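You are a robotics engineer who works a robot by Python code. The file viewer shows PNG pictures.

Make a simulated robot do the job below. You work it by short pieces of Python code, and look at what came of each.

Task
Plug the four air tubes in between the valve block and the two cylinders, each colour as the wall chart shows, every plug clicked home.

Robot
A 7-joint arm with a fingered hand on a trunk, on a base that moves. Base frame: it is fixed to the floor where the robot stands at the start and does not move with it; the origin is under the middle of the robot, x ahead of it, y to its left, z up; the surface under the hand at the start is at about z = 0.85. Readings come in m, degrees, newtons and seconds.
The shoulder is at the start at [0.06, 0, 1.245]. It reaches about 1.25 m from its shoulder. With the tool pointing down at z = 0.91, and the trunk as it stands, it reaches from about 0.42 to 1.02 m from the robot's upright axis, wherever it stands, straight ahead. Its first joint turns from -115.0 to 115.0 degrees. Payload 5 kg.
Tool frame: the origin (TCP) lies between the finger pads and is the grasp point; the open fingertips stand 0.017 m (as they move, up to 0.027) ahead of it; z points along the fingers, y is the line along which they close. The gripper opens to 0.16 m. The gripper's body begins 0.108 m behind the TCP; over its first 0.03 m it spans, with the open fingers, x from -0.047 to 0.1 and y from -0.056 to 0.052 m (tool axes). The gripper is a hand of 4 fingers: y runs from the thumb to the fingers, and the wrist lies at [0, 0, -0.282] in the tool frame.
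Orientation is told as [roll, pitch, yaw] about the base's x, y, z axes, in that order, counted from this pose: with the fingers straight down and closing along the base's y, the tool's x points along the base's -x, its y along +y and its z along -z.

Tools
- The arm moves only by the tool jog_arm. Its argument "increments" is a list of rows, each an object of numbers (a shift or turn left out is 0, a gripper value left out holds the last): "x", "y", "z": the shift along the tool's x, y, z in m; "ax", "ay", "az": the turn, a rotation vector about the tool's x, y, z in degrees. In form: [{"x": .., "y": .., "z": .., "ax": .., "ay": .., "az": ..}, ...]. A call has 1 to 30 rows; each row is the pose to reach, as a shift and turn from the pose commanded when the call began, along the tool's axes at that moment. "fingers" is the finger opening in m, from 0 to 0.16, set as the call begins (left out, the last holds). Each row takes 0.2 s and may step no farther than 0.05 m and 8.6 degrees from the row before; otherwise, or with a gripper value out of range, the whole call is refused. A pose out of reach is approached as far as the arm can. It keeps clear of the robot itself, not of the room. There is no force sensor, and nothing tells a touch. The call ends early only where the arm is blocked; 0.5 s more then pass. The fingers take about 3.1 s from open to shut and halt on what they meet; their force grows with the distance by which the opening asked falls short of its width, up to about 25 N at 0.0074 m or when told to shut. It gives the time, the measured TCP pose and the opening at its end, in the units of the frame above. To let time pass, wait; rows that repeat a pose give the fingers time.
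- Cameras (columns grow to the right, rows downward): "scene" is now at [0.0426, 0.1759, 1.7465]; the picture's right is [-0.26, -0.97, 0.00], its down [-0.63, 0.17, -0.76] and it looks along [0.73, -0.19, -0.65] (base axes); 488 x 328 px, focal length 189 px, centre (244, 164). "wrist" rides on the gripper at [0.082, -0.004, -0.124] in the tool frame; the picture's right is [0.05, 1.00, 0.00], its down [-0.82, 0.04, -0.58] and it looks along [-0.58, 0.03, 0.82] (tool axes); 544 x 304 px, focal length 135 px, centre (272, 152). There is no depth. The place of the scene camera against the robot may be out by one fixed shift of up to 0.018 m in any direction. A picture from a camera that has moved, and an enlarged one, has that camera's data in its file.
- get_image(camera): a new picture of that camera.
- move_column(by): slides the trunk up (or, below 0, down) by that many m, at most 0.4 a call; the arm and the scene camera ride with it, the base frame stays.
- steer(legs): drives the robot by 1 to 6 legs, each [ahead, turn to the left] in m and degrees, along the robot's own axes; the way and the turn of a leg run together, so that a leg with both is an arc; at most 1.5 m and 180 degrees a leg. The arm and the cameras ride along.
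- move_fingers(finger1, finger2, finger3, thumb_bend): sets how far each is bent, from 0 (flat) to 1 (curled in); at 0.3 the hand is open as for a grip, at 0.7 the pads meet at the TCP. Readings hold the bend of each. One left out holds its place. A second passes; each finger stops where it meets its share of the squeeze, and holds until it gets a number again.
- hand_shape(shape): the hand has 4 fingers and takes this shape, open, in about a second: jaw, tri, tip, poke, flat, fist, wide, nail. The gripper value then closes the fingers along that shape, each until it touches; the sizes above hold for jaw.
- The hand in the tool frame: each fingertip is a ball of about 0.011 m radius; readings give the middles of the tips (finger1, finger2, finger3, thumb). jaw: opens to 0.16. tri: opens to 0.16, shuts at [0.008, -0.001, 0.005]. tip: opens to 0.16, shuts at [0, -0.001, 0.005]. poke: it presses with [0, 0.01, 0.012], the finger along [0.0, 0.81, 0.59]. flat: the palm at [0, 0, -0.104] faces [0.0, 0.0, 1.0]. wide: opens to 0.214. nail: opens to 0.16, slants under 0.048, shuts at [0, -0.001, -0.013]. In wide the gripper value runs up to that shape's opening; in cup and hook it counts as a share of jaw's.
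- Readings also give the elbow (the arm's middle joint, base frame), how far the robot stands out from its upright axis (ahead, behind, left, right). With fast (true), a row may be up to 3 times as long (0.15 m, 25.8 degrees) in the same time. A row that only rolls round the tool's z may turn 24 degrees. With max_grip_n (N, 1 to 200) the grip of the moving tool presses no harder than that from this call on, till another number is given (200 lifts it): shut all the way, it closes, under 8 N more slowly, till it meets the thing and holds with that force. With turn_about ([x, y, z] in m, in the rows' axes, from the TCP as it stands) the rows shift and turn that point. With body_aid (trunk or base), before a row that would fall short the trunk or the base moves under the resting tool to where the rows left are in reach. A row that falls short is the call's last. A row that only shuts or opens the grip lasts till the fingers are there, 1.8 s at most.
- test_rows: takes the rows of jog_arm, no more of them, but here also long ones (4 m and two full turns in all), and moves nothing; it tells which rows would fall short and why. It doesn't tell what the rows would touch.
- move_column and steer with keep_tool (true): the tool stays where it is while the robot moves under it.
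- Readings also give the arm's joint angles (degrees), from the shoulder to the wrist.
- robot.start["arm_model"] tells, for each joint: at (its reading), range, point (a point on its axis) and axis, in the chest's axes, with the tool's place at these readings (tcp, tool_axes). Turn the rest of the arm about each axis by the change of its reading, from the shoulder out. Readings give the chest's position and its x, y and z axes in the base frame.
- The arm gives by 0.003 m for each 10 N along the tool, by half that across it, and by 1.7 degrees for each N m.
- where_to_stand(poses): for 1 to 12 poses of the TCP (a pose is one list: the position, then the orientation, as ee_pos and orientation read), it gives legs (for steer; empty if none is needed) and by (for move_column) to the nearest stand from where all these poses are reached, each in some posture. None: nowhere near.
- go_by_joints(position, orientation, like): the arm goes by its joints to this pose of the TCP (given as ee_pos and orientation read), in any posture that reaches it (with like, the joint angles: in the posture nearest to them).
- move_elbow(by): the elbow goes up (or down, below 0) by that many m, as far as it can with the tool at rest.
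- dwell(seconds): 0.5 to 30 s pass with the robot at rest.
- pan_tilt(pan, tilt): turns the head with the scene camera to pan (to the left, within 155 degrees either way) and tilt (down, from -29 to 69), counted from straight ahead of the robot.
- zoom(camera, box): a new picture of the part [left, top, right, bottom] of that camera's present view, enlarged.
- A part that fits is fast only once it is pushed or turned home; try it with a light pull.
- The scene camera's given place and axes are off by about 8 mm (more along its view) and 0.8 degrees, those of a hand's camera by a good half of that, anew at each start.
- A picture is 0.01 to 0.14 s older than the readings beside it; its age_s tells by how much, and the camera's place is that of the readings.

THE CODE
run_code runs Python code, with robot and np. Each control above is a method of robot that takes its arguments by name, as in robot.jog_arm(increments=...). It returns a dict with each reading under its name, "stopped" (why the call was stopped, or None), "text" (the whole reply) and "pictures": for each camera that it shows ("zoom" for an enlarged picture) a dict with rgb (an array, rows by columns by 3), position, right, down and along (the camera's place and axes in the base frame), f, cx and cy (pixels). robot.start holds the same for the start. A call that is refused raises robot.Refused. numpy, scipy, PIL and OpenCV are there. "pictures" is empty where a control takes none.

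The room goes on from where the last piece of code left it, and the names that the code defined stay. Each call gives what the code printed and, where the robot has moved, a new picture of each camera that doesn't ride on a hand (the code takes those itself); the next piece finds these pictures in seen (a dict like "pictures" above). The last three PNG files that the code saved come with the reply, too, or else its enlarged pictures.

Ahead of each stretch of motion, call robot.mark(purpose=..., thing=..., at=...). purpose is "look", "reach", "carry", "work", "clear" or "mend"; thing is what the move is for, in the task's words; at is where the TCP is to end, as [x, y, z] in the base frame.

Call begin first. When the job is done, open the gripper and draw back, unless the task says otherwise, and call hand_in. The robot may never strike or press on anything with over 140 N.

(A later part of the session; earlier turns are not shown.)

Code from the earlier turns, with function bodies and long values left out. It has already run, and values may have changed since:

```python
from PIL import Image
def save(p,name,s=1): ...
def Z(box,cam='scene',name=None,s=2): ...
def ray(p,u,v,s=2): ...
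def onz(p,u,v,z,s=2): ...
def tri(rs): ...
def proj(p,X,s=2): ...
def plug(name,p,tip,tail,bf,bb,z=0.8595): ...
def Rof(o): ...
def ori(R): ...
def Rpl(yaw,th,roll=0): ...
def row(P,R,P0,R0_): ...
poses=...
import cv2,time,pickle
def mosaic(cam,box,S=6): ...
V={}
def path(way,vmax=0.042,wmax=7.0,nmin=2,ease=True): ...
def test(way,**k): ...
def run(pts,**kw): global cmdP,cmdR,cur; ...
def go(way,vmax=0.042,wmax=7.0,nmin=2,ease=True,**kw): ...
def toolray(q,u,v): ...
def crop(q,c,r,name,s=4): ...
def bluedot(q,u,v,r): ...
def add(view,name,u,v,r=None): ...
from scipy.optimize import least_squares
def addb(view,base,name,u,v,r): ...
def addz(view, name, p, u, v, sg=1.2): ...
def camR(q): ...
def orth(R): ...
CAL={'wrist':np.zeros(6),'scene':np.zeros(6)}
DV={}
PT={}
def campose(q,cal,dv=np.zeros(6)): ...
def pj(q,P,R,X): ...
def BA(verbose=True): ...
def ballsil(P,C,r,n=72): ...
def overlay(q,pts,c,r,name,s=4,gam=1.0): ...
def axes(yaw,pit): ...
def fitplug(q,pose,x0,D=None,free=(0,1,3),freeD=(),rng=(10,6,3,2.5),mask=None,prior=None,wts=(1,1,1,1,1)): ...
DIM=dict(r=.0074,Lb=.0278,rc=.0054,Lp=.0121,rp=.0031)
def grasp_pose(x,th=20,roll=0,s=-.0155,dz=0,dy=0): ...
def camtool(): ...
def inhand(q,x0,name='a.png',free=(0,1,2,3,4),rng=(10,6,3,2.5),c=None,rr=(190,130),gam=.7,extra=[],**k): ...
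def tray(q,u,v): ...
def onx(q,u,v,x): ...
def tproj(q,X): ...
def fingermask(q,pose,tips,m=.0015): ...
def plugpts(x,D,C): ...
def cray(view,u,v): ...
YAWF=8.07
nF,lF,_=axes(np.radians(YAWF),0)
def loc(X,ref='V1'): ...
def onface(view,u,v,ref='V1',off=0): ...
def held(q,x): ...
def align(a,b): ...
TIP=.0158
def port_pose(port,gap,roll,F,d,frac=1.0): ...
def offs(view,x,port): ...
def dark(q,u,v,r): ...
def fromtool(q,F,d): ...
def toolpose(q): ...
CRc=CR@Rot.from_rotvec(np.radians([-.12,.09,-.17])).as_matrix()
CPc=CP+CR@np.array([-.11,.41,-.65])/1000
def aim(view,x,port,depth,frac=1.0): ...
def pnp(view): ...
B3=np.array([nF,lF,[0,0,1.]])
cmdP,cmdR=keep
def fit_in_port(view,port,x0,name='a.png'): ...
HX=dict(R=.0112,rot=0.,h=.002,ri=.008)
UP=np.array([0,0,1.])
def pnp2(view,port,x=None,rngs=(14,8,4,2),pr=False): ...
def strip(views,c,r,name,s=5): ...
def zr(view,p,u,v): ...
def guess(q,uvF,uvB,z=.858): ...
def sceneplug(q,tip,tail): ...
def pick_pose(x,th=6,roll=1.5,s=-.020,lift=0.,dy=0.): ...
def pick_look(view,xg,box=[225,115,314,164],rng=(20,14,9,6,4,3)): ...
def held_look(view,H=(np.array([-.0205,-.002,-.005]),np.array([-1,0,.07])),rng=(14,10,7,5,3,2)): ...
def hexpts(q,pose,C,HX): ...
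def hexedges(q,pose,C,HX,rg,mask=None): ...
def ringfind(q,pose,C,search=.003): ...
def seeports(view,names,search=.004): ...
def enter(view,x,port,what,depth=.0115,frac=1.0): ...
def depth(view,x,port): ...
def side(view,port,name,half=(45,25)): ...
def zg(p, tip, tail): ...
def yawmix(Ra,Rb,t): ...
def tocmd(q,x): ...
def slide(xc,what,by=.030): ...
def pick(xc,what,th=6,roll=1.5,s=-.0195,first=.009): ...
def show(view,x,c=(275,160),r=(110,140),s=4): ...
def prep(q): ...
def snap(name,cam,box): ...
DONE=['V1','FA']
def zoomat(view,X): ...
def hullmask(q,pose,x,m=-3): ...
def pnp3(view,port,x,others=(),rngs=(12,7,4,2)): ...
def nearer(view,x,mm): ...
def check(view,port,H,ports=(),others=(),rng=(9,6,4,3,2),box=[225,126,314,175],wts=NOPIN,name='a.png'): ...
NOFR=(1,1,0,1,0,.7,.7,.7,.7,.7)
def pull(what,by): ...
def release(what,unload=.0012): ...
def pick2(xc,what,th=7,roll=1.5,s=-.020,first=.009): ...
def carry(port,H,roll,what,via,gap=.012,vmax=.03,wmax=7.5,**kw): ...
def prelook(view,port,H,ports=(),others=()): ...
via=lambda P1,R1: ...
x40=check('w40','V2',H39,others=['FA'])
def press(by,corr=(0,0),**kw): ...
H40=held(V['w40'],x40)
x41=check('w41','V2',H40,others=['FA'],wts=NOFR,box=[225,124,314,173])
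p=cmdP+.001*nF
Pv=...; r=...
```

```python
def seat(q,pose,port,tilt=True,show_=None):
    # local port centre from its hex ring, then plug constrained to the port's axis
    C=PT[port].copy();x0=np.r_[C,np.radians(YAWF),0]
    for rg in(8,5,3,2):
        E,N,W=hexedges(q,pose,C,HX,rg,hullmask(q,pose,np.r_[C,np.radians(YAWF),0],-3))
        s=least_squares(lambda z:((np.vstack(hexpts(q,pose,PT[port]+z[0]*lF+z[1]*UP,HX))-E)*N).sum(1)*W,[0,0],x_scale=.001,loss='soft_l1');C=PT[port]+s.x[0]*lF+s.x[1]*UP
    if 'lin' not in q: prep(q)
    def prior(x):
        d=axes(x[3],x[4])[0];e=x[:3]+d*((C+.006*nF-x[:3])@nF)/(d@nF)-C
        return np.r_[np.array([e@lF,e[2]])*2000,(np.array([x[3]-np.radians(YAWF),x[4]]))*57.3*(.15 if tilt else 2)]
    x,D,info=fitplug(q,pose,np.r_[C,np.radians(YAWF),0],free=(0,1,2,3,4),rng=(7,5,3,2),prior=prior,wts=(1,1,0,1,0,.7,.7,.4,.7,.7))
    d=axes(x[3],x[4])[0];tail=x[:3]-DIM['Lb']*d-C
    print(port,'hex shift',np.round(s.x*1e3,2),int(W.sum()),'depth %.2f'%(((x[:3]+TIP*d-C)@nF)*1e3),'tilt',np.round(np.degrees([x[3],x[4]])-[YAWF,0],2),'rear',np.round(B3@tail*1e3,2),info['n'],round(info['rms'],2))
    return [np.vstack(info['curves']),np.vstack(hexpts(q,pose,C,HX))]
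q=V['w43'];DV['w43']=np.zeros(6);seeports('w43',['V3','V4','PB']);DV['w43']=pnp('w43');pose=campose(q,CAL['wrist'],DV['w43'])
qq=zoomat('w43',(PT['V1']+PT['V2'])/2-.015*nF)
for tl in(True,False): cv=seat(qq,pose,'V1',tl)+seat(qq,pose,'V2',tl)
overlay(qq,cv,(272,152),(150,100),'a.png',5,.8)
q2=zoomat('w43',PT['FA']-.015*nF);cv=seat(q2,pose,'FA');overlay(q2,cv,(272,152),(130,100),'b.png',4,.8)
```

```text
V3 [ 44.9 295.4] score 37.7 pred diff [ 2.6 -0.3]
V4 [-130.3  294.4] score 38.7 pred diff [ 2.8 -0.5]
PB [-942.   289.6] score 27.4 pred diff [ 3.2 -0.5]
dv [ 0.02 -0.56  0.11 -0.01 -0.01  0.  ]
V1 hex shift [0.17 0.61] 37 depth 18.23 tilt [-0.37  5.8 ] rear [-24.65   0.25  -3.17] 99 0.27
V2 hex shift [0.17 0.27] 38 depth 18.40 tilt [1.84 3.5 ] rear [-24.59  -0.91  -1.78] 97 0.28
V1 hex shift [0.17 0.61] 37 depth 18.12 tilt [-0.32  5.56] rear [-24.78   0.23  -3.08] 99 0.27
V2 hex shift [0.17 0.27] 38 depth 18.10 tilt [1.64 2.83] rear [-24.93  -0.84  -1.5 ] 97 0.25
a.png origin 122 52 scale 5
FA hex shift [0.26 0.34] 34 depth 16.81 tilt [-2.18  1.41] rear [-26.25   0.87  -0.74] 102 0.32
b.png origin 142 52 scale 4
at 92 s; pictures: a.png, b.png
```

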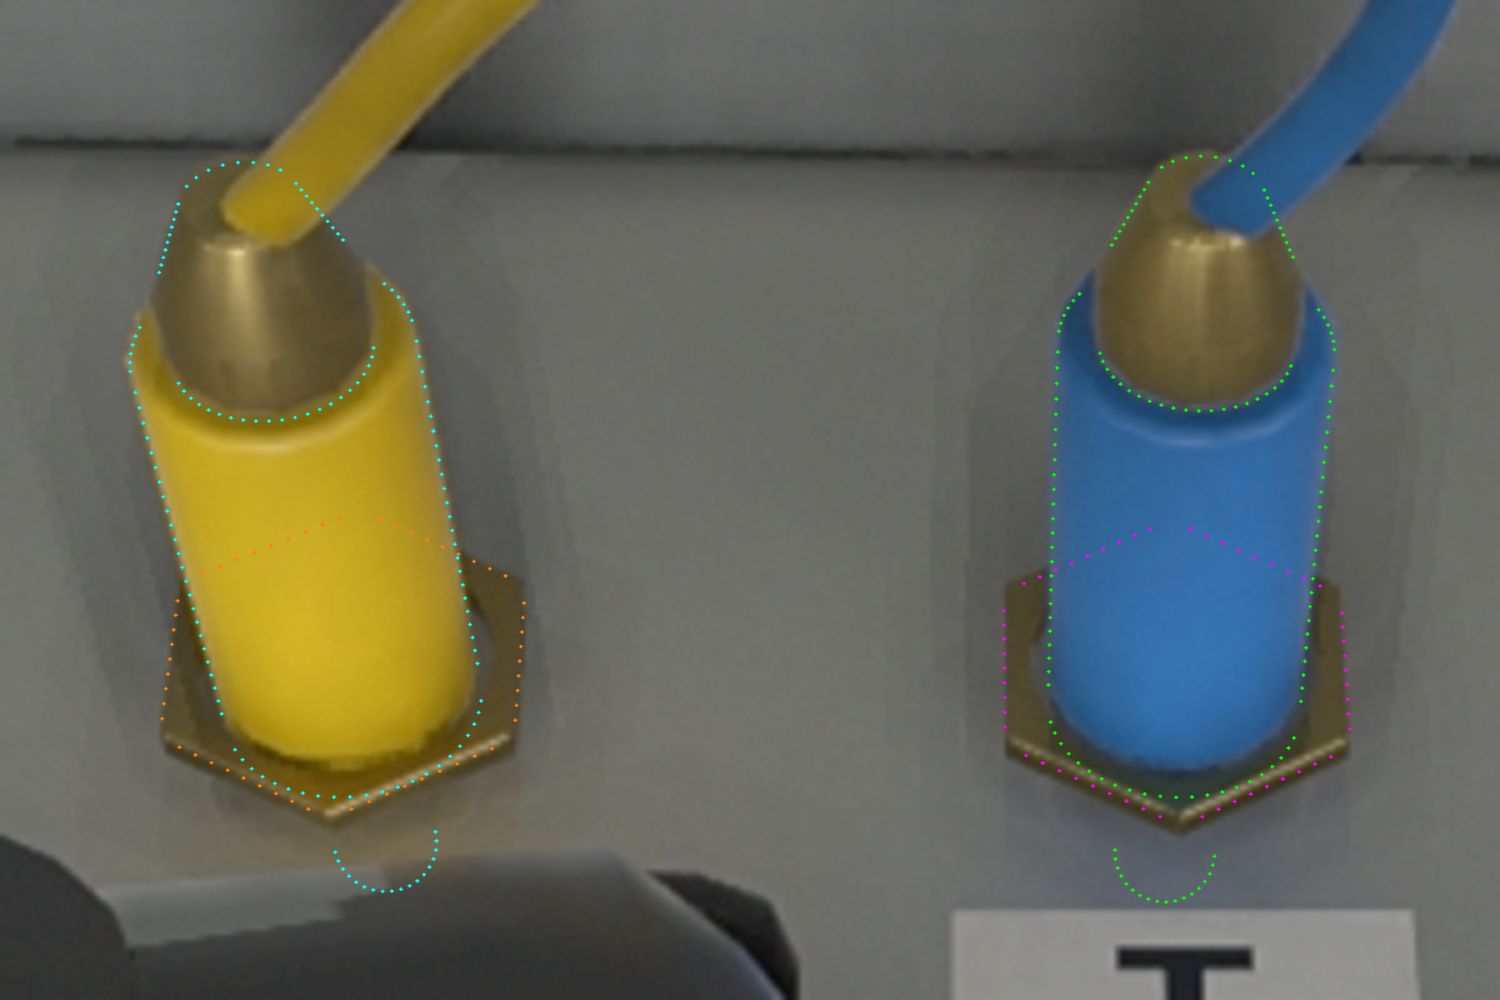

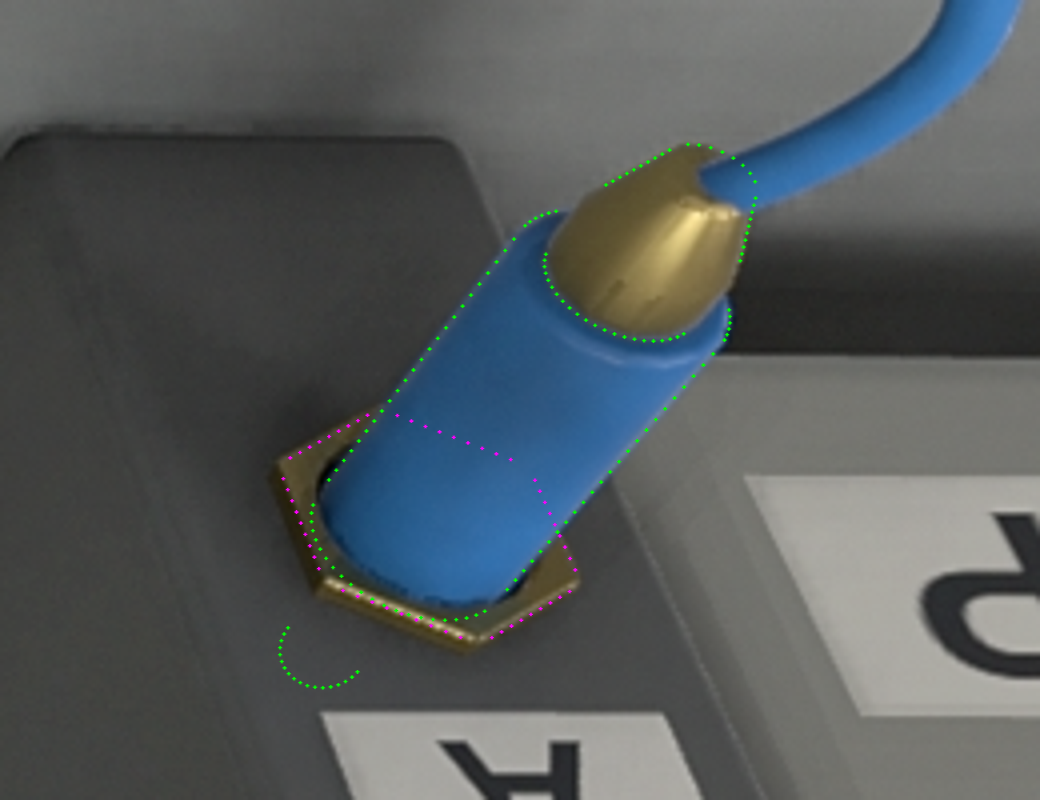

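```python
ims=[]
for qx,p in((qq,'V2'),(qq,'V1'),(q2,'FA')):
    c=pj(qx,*pose,PT[p])[0];x,y=int(c[0]),int(c[1])+5
    im=Image.fromarray((255*(qx['rgb']/255.)**.6).astype(np.uint8)).crop((x-42,y-30,x+42,y+34));ims.append(np.array(im.resize((im.width*7,im.height*7),Image.BICUBIC)))
Image.fromarray(np.hstack(ims)).save('a.png')
strip(['w21','w29','w36','w42'],(-12,108),(68,60),'b.png',3)
```

```text
at 92 s; pictures: a.png, b.png
```

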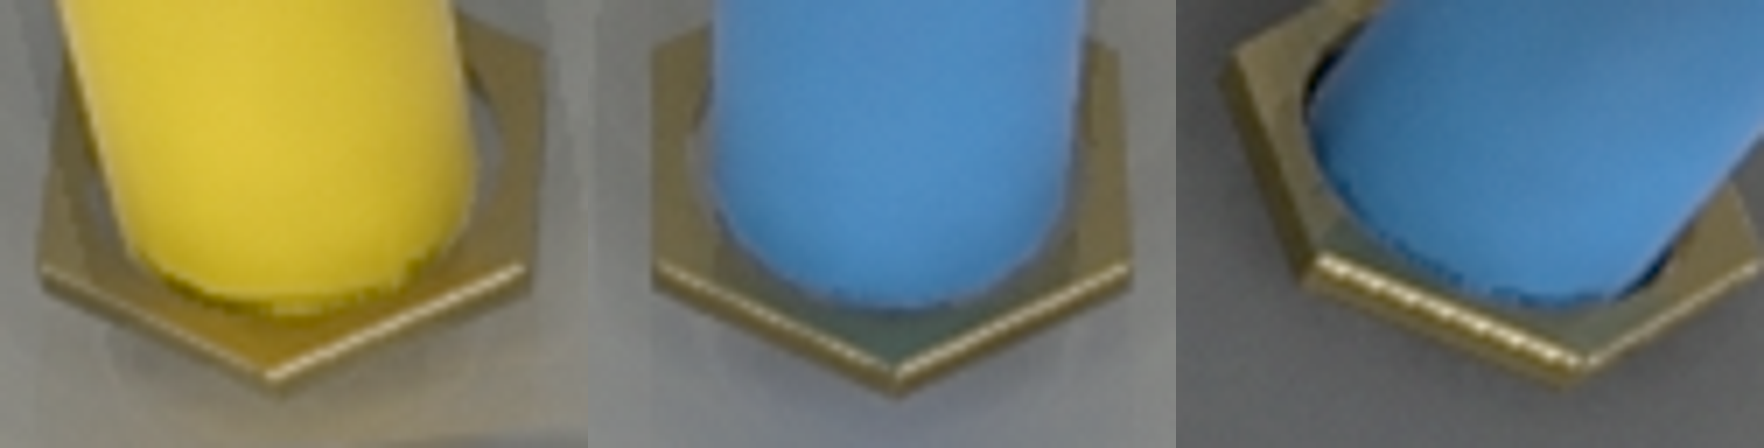

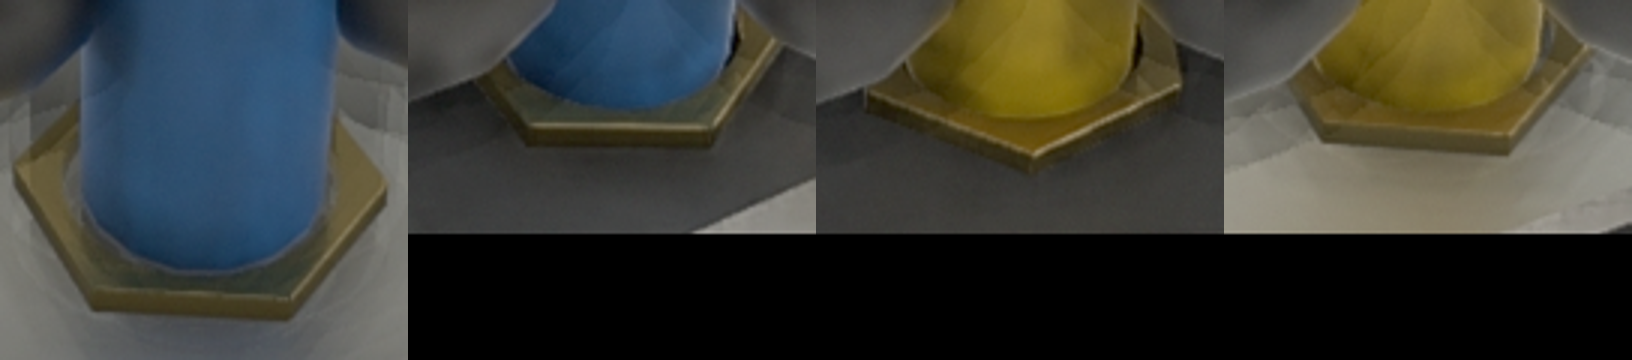

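```python
PINT=np.array([0,-.0008,.0052])
Rv=Rpl(YAWF,22,3)
Pt_=PT['V1']-.0325*nF+[0,0,-.001]-Rv@PINT-np.array([0,-.0018,-.0005])@B3
robot.mark(purpose='mend',thing='blue tube plug in valve port 1',at=list(map(float,Pt_)))
cur=robot.hand_shape(shape='tip')
pts=path([(Pt_-.006*nF+[0,0,.036],Rv)],vmax=.0035)
print(len(pts));r=run(pts,fingers=0.019,max_grip_n=25);time.sleep(1.5)
q=snap('w44','wrist',[225,100,314,166]);save(q,'b.png',2)
r2=robot.test_rows(increments=[dict(x=0)]);print([np.round(cmdR.T@(np.array(t)-cmdP),4) for t in r2['fingertips at the last pose, as now bent (base frame)']])
DV['w44']=np.zeros(6);seeports('w44',['V3','V4']);DV['w44']=pnp('w44');ps=campose(q,CAL['wrist'],DV['w44']);Rt=ps[1]@CRc.T;print('tool-cmd',np.round(B3@(ps[0]-Rt@CPc-q['cmdP'])*1e3,1))
```

```text
10
t 95.7 pos [0.9521, 0.0919, 0.9358] ori [3.3, -22.2, 6.9] err mm [ 0.4 -0.8  0.2] deg [ 0.09 -0.22  0.07] w 0.0291 
  tips [-0.0004, 0.0217, 0.0062] [-0.0005, -0.0324, 0.0045] q [5.4, 46.1, 14.5, 103.5, -30.7, 10.8, -65.6]
[array([ 0.0305,  0.1245, -0.0144]), array([0.0005, 0.0199, 0.0069]), array([-0.0292,  0.1249, -0.014 ]), array([ 0.0004, -0.0294,  0.0042])]
V3 [-173.   238.2] score 39.9 pred diff [-0.8  3.3]
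V4 [-378.1  237.2] score 39.2 pred diff [-1.7  3.5]
dv [-0.18  0.07 -0.7   0.04  0.02 -0.01]
tool-cmd [ 0.5 -1.8  0.5]
at 96 s; pictures: scene, b.png
```

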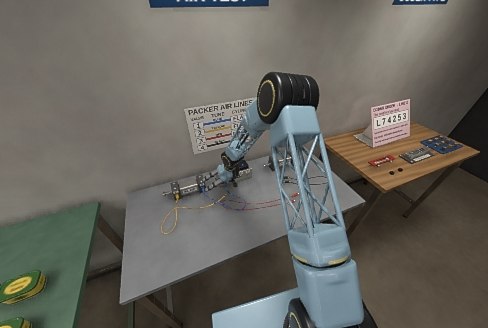

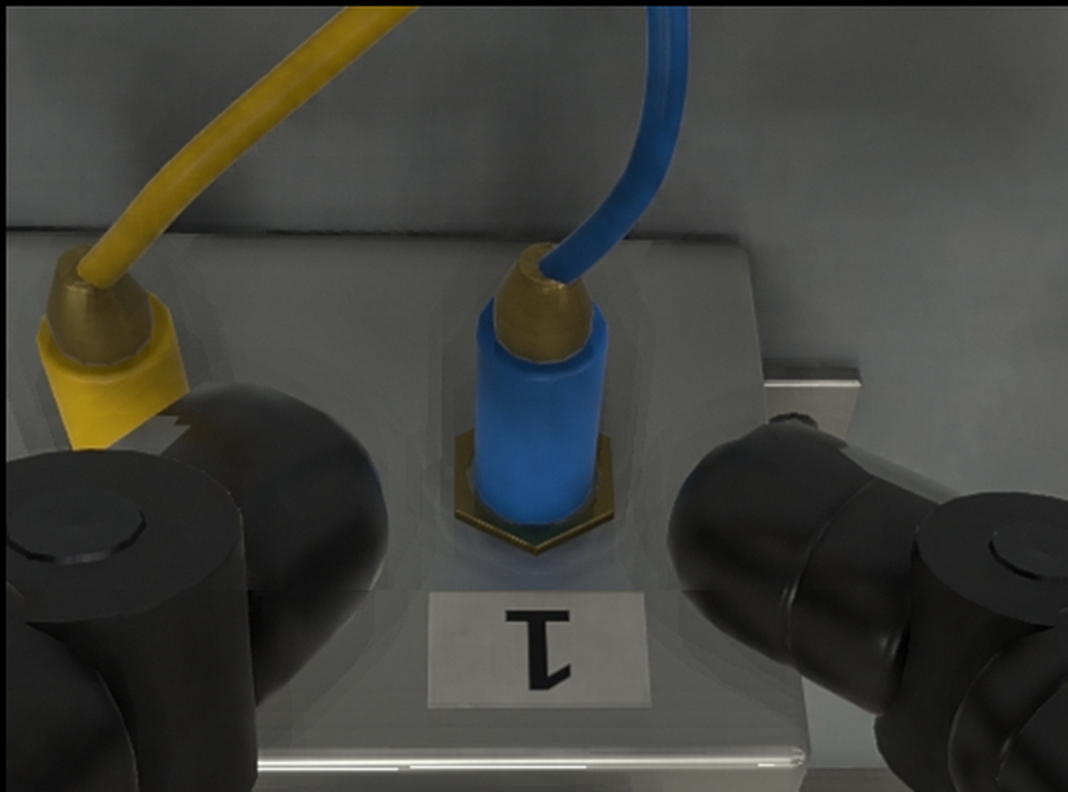

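```python
Pt2=Pt_+[0,0,-.0016]-.0005*nF
r=go([(Pt2+[0,0,.012],Rv),(Pt2,Rv)],vmax=.008)
r=run([(cmdP,cmdR)],fingers=0.0,max_grip_n=25);print(r['fingertips'])
q=snap('w45','wrist',[225,122,314,171]);save(q,'b.png',2)
DV['w45']=np.zeros(6);seeports('w45',['V3','V4']);DV['w45']=pnp('w45');ps=campose(q,CAL['wrist'],DV['w45']);Rt=ps[1]@CRc.T;Pt=ps[0]-Rt@CPc;print('tool-cmd',np.round(B3@(Pt-q['cmdP'])*1e3,1),[loc(Pt+Rt@t) for t in q['tips']])
Image.fromarray(q['full']).resize((1088,608),Image.LANCZOS).save('c.png')
```

```text
t 97.3 pos [0.9566, 0.0932, 0.8977] ori [3.3, -22.1, 6.8] err mm [-0.6 -0.2 -0.3] deg [ 0.08 -0.12 -0.03] w 0.0201 
  tips [-0.0007, 0.0202, 0.006] [-0.0003, -0.0213, 0.0039] q [3.6, 49.7, 12.1, 102.0, -31.3, 8.2, -64.7]
t 98.6 pos [0.9572, 0.0932, 0.897] ori [3.3, -22.1, 6.8] err mm [ 0.  -0.2 -1. ] deg [ 0.08 -0.12 -0.03] w 0.0091 
  tips [-0.0002, 0.0132, 0.0051] [-0.0001, -0.0153, 0.0036] q [3.5, 49.8, 12.0, 102.0, -31.3, 8.1, -64.7]
[[0.0301, 0.1163, -0.0084], [-0.0002, 0.0132, 0.0051], [-0.0296, 0.1151, -0.0076], [-0.0001, -0.0153, 0.0036]]
V3 [-231.4  234.9] score 16.2 pred diff [ 1.7 -0.4]
V4 [-465.7  236.6] score 39.4 pred diff [2.9 0.1]
dv [-0.13 -0.25  0.13 -0.01 -0.   -0.03]
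tool-cmd [-0.4 -1.6 -0.2] [array([-66.4, 117.1,   5.3]), array([-33.3,  14.2,  -1.4]), array([-10.8, 114.7,  26.9]), array([-33.9, -14.3,  -1.6])]
at 99 s; pictures: scene, b.png, c.png
```

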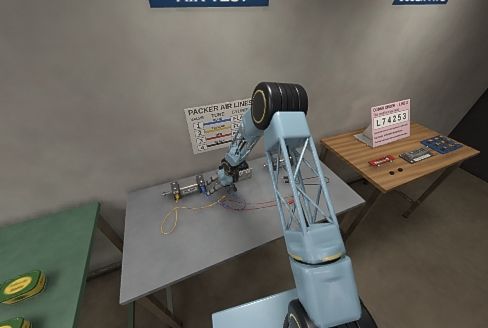

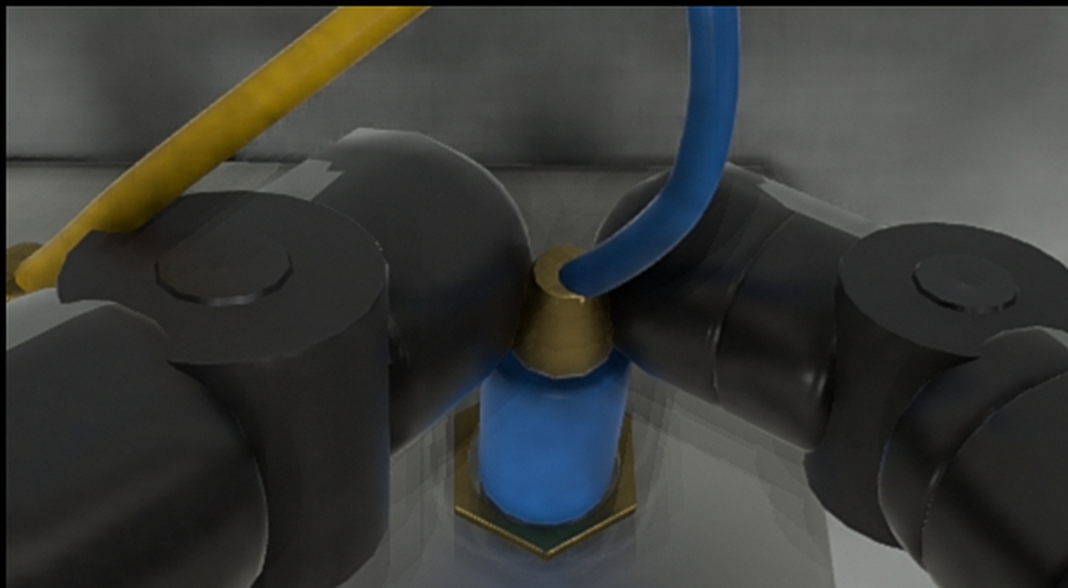

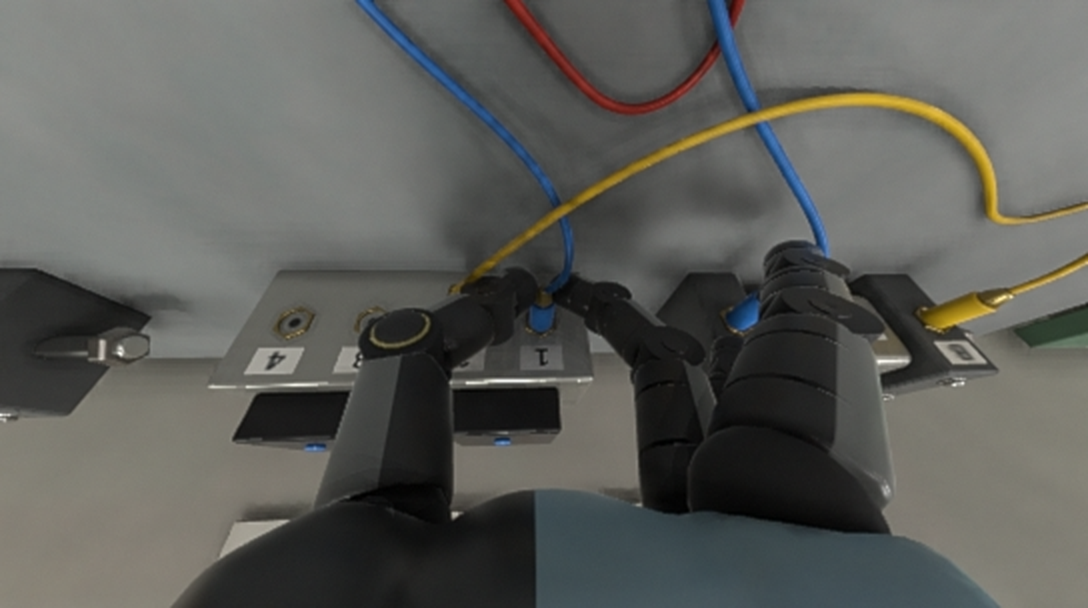

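```python
robot.mark(purpose='work',thing='blue tube plug into valve port 1',at=list(map(float,cmdP+.0105*nF)))
r=run([(cmdP+(.0105*nF-.0008*UP)*t,cmdR) for t in(.1,.3,.55,.75,.9,1,1)]);print(r['fingertips'])
def quick(view,ports,box=[225,122,314,171],name='b.png'):
    q=snap(view,'wrist',box);save(q,name,2)
    DV[view]=np.zeros(6);seeports(view,ports);DV[view]=pnp(view);ps=campose(q,CAL['wrist'],DV[view]);Rt=ps[1]@CRc.T;Pt=ps[0]-Rt@CPc;print('tool-cmd',np.round(B3@(Pt-q['cmdP'])*1e3,1),[loc(Pt+Rt@t) for t in q['tips']])
quick('w46',['V4'])
strip(['w45','w46'],(-8,50),(70,90),'a.png',5)
```

```text
t 100.1 pos [0.9589, 0.0933, 0.8948] ori [3.2, -21.4, 6.9] err mm [-8.7 -1.6 -2.4] deg [-0.1   0.56  0.03] w 0.0083 
  tips [-0.0002, 0.0132, 0.0051] [-0.0001, -0.0153, 0.0036] q [4.0, 50.4, 12.8, 100.9, -31.3, 9.6, -65.1]
[[0.0307, 0.0936, 0.004], [-0.0002, 0.0132, 0.0051], [-0.0298, 0.0945, 0.0041], [-0.0001, -0.0153, 0.0036]]
V4 [-474.4  238.3] score 39.8 pred diff [-4.6  2.7]
dv [ 0.05  0.44 -0.54  0.04  0.01  0.02]
tool-cmd [-8.3 -2.6 -1.1] [array([-59.7,  94. ,  -9.1]), array([-30.7,  13.1,  -3.1]), array([-3.4, 93.7, 13. ]), array([-31.3, -15.4,  -3.2])]
at 100 s; pictures: scene, b.png, a.png
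```

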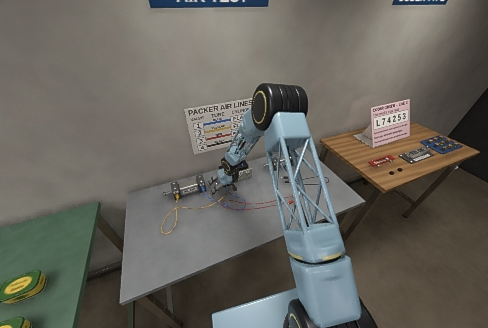

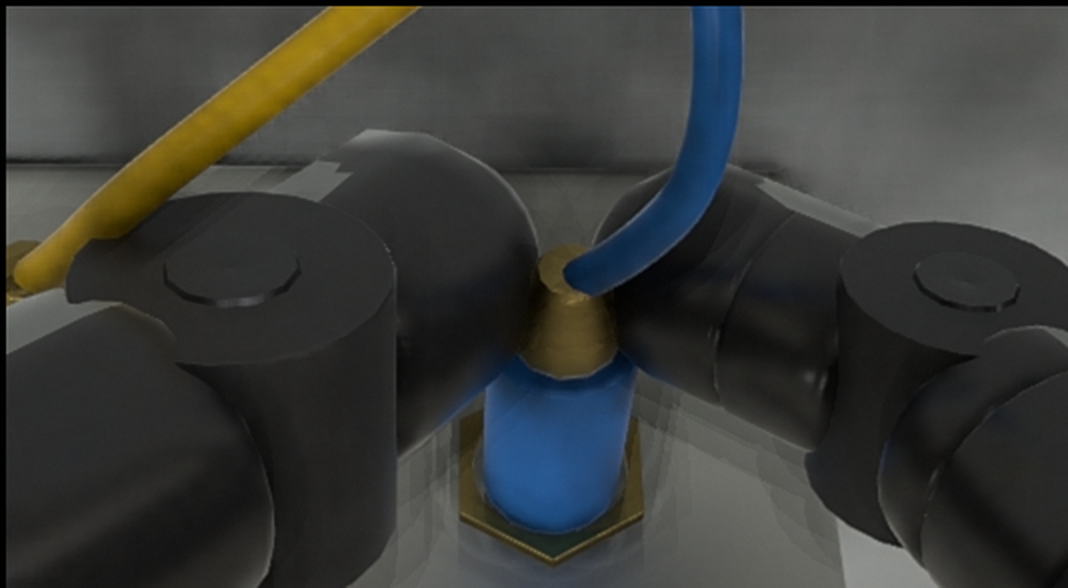

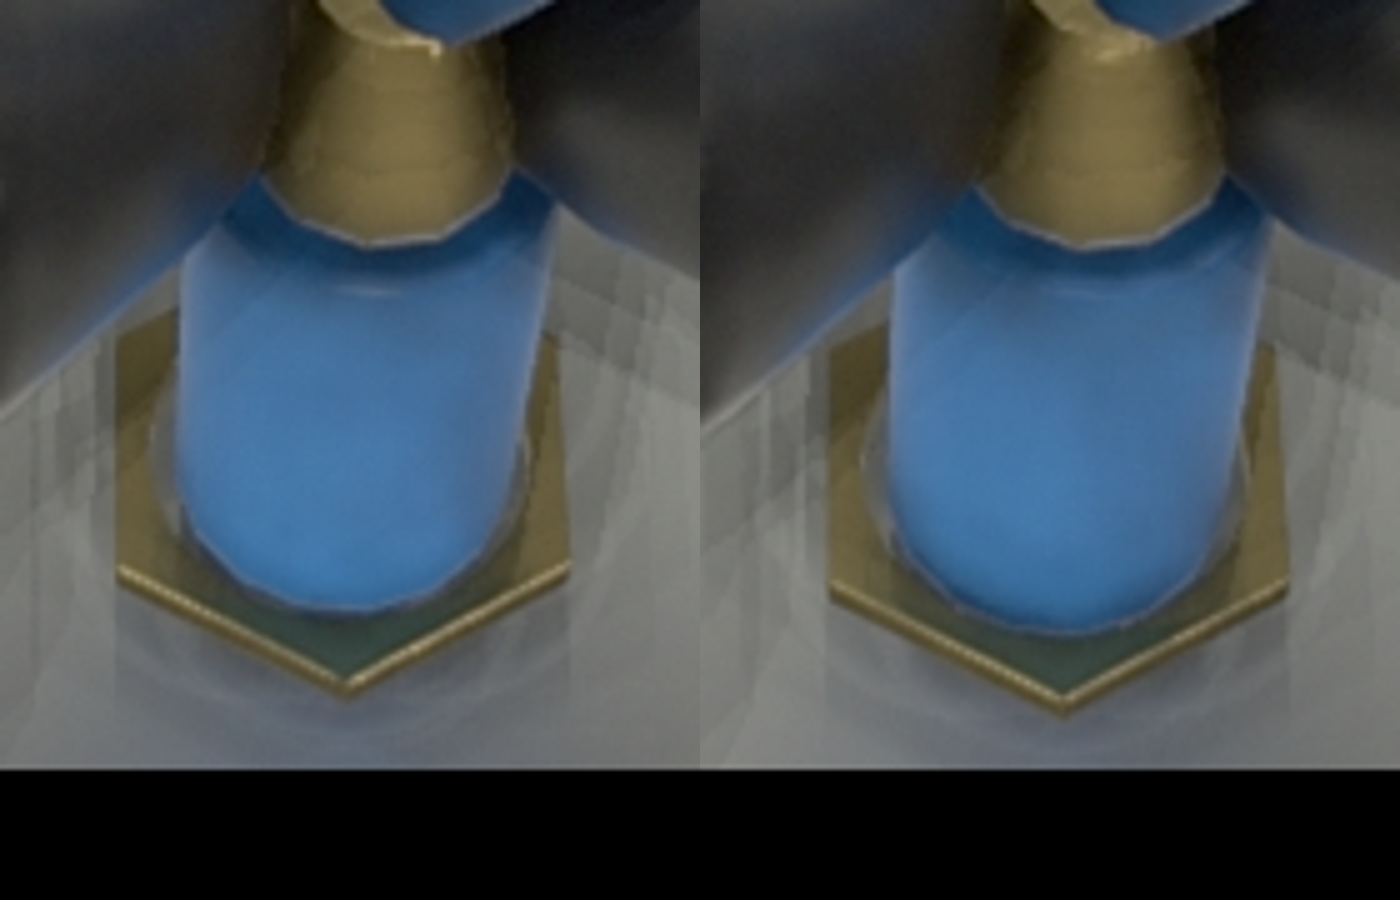

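```python
r=run([(cmdP+(.0003*nF+.0032*UP+.0008*lF)*t,cmdR) for t in(.5,1,1)])
quick('w47',['V4'])
strip(['w45','w46','w47'],(-8,50),(60,90),'a.png',4)
```

```text
t 100.8 pos [0.9581, 0.0928, 0.8956] ori [3.2, -21.3, 6.9] err mm [-9.7 -3.  -4.8] deg [-0.11  0.66  0.03] w 0.0083 
  tips [-0.0002, 0.0132, 0.0051] [-0.0001, -0.0153, 0.0036] q [4.1, 50.3, 12.9, 100.9, -31.3, 9.9, -65.2]
V4 [-473.2  235.8] score 39.8 pred diff [ 5.7 -2.1]
dv [-0.09 -0.62  0.47 -0.04 -0.01 -0.02]
tool-cmd [-8.9 -3.2 -3.8] [array([-60.1,  94.2,  -8.7]), array([-31. ,  13.4,  -2.7]), array([-3.7, 93.9, 13.2]), array([-31.6, -15.2,  -2.8])]
at 101 s; pictures: scene, b.png, a.png
```

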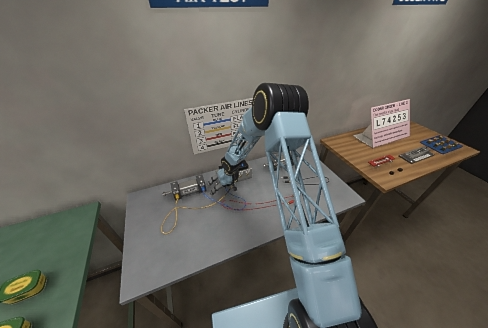

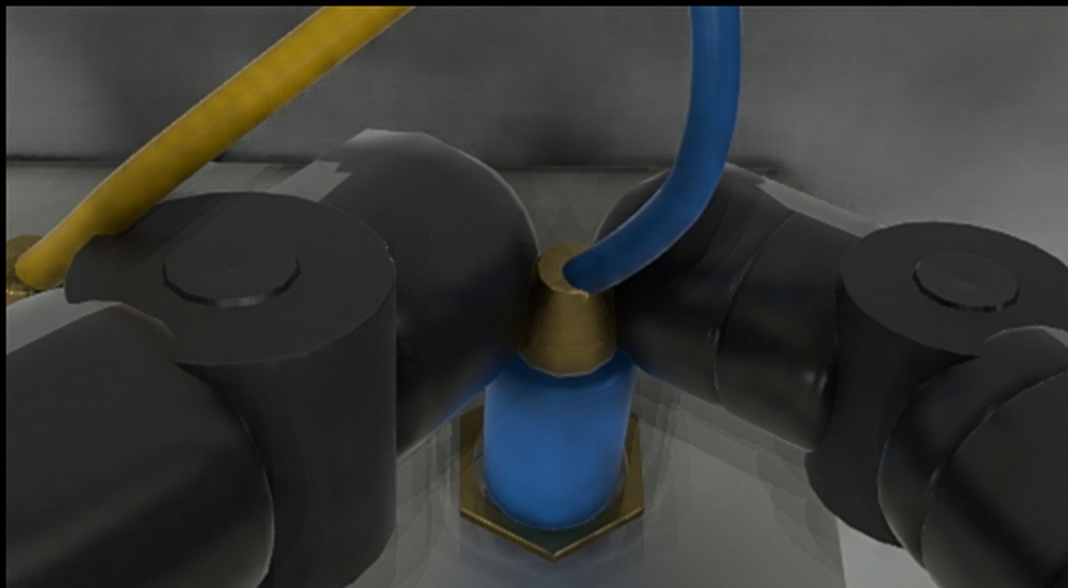

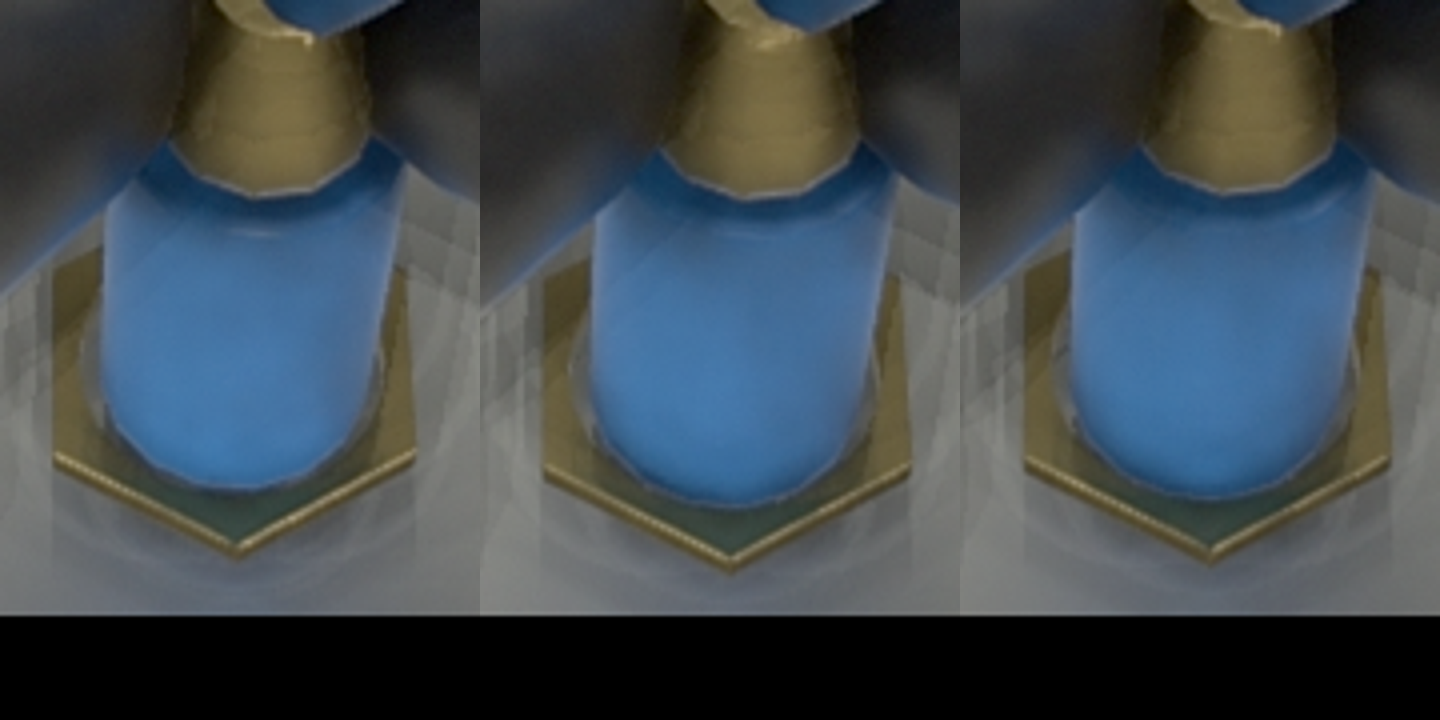

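```python
robot.mark(purpose='work',thing='light pull on blue plug in valve port 1',at=list(map(float,cmdP-.0105*nF)))
r=go([(cmdP-.0102*nF-.0038*UP-.0012*lF,cmdR)],vmax=.004)
quick('w48',['V4'])
robot.mark(purpose='clear',thing='blue tube plug in valve port 1',at=list(map(float,Pv)))
r=run([(cmdP,cmdR)]*3,fingers=0.019)
r=go([(cmdP+[0,0,.022]-.004*nF,cmdR),(Pv+[0,0,.002],Rv)],vmax=.02)
quick('w49',['V3','V4'],box=[225,100,314,149],name='c.png')
q=V['w49'];pose=campose(q,CAL['wrist'],DV['w49']);qq=zoomat('w49',(PT['V1']+PT['V2'])/2-.015*nF)
cv=seat(qq,pose,'V1',False)+seat(qq,pose,'V2',False)
overlay(qq,[],(272,152),(150,100),'a.png',5,.7)
```

```text
t 101.7 pos [0.9581, 0.0929, 0.8952] ori [3.2, -21.8, 6.9] err mm [ 0.3 -0.2 -1.4] deg [-0.05  0.16  0.03] w 0.0082 
  tips [0.0001, 0.0122, 0.0047] [-0.0001, -0.0153, 0.0036] q [3.6, 50.0, 12.2, 101.7, -31.4, 8.4, -64.7]
V4 [-471.2  240.1] score 39.5 pred diff [ 9.2 -1.4]
dv [-0.14 -1.24  0.4  -0.03 -0.01 -0.03]
tool-cmd [ 0.4 -2.  -0.7] [array([-61. ,  94.2,  -9.6]), array([-32.3,  12.4,  -3.1]), array([-4.8, 94. , 12.9]), array([-32.5, -15.1,  -3.5])]
t 103.6 pos [0.9574, 0.0888, 0.8934] ori [3.1, -21.7, 6.4] err mm [-0.4 -4.3 -3.2] deg [-0.16  0.25 -0.51] w 0.019 
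  tips [0.0002, 0.0193, 0.0059] [0.0, -0.0213, 0.0038] q [3.2, 50.0, 11.5, 101.6, -31.3, 8.6, -64.3]
t 105.0 pos [0.9326, 0.0882, 0.9645] ori [3.3, -22.0, 6.8] err mm [-0.1  0.6 -0.7] deg [ 0.06 -0.02 -0.03] w 0.0167 
  tips [-0.0003, 0.0198, 0.0072] [0.0, -0.0213, 0.0038] q [7.0, 42.3, 16.0, 106.9, -30.7, 11.6, -65.6]
V3 [-107.9  200.7] score 39.9 pred diff [2.3 4. ]
V4 [-282.5  199. ] score 38.3 pred diff [1.7 3.8]
dv [-0.57 -0.38 -0.54  0.01  0.04 -0.04]
tool-cmd [-0.9 -0.9  0.8] [array([-94.9, 122.9,  79.5]), array([-57.9,  19.2,  65.3]), array([-38.3, 120.5, 100.8]), array([-59.4, -22. ,  66.1])]
V1 hex shift [0.76 0.95] 37 depth 18.93 tilt [-0.6   6.25] rear [-23.91   0.44  -3.3 ] 99 0.27
V2 hex shift [ 0.43 -5.09] 25 depth 16.24 tilt [1.62 0.21] rear [-26.84  -0.94   4.86] 99 0.33
a.png origin 122 52 scale 5
at 105 s; pictures: scene, b.png, c.png, a.png
```

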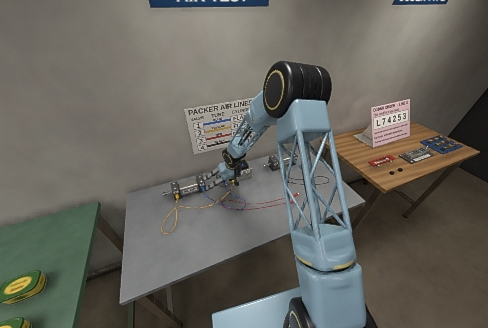

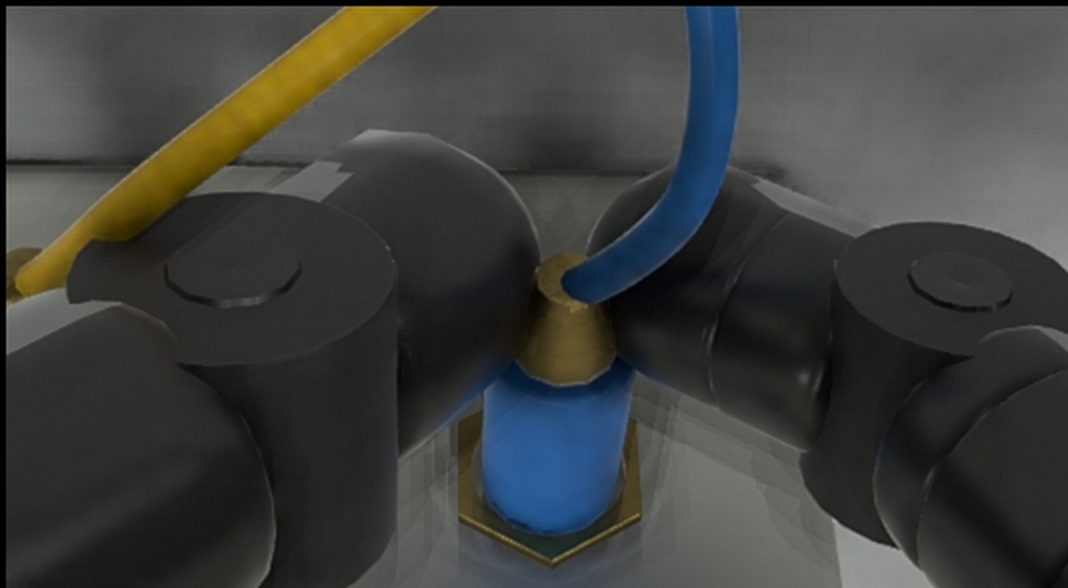

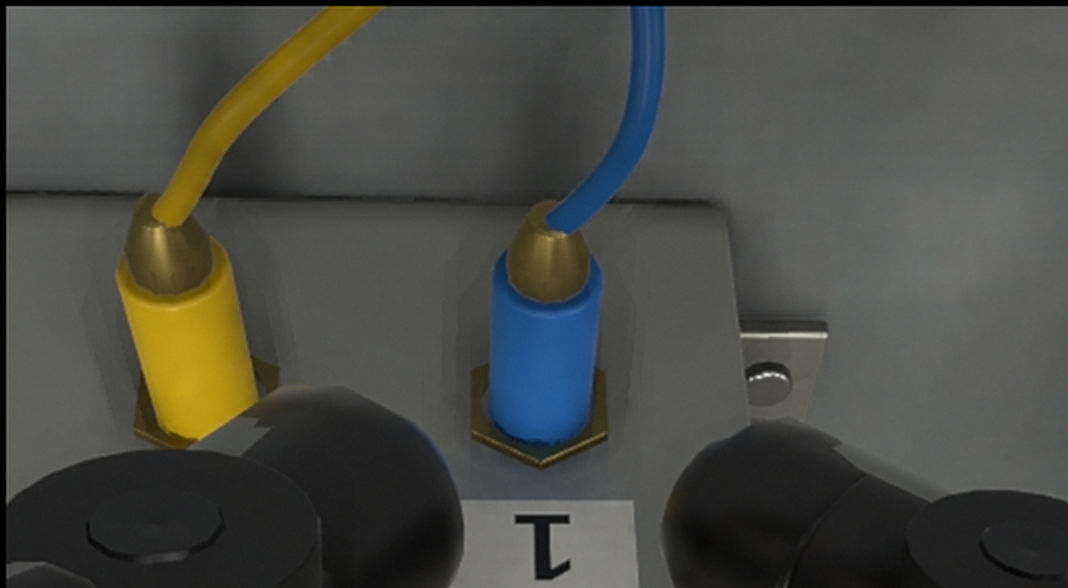

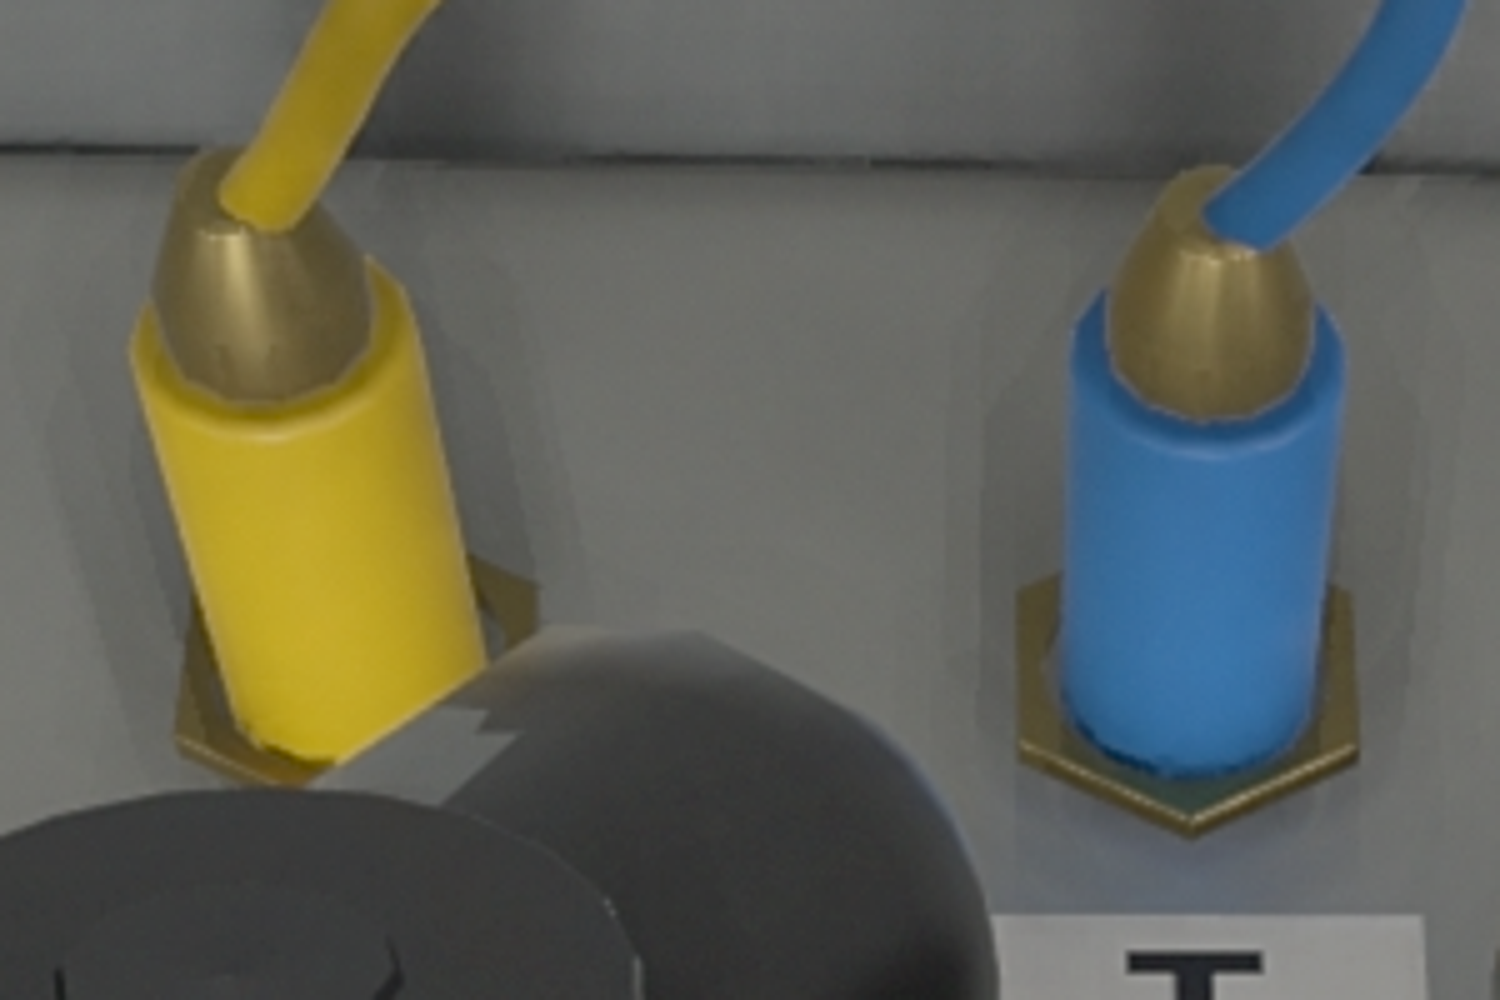

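```python
s=snap('s49','scene',[190,150,345,240]);save(s,'a.png',1.6)
q=snap('w49b','wrist',[0,0,330,150]);save(q,'b.png',.8)
for nm,port,rho in (('V3','V3',30),('V4','V4',30),('PB','PB',6),('PA','PA',20)):
    P,R=port_pose(port,-.024,rho,np.array([-.021,-.001,-.002]),np.array([-.996,0,.09]));poses[nm]=list(P)+list(ori(R))
    for dx in(0,.08,.12):
        r=robot.test_rows(increments=[row(P-[dx,0,0],R,cmdP,cmdR)]);print(nm,dx,r['text'].split('\n')[0][:150])
```

```text
V3 0 every row is in reach
V3 0.08 every row is in reach
V3 0.12 every row is in reach
V4 0 every row is in reach
V4 0.08 every row is in reach
V4 0.12 every row is in reach
PB 0 every row is in reach
PB 0.08 every row is in reach
PB 0.12 every row is in reach
PA 0 would fall short: row 1 (row 1: the arm is stretched; short by 0.033 m and 2.0 degrees; no clear posture reaches the last pose from here; it does with
PA 0.08 every row is in reach
PA 0.12 every row is in reach
at 105 s; pictures: scene, a.png, b.png
```

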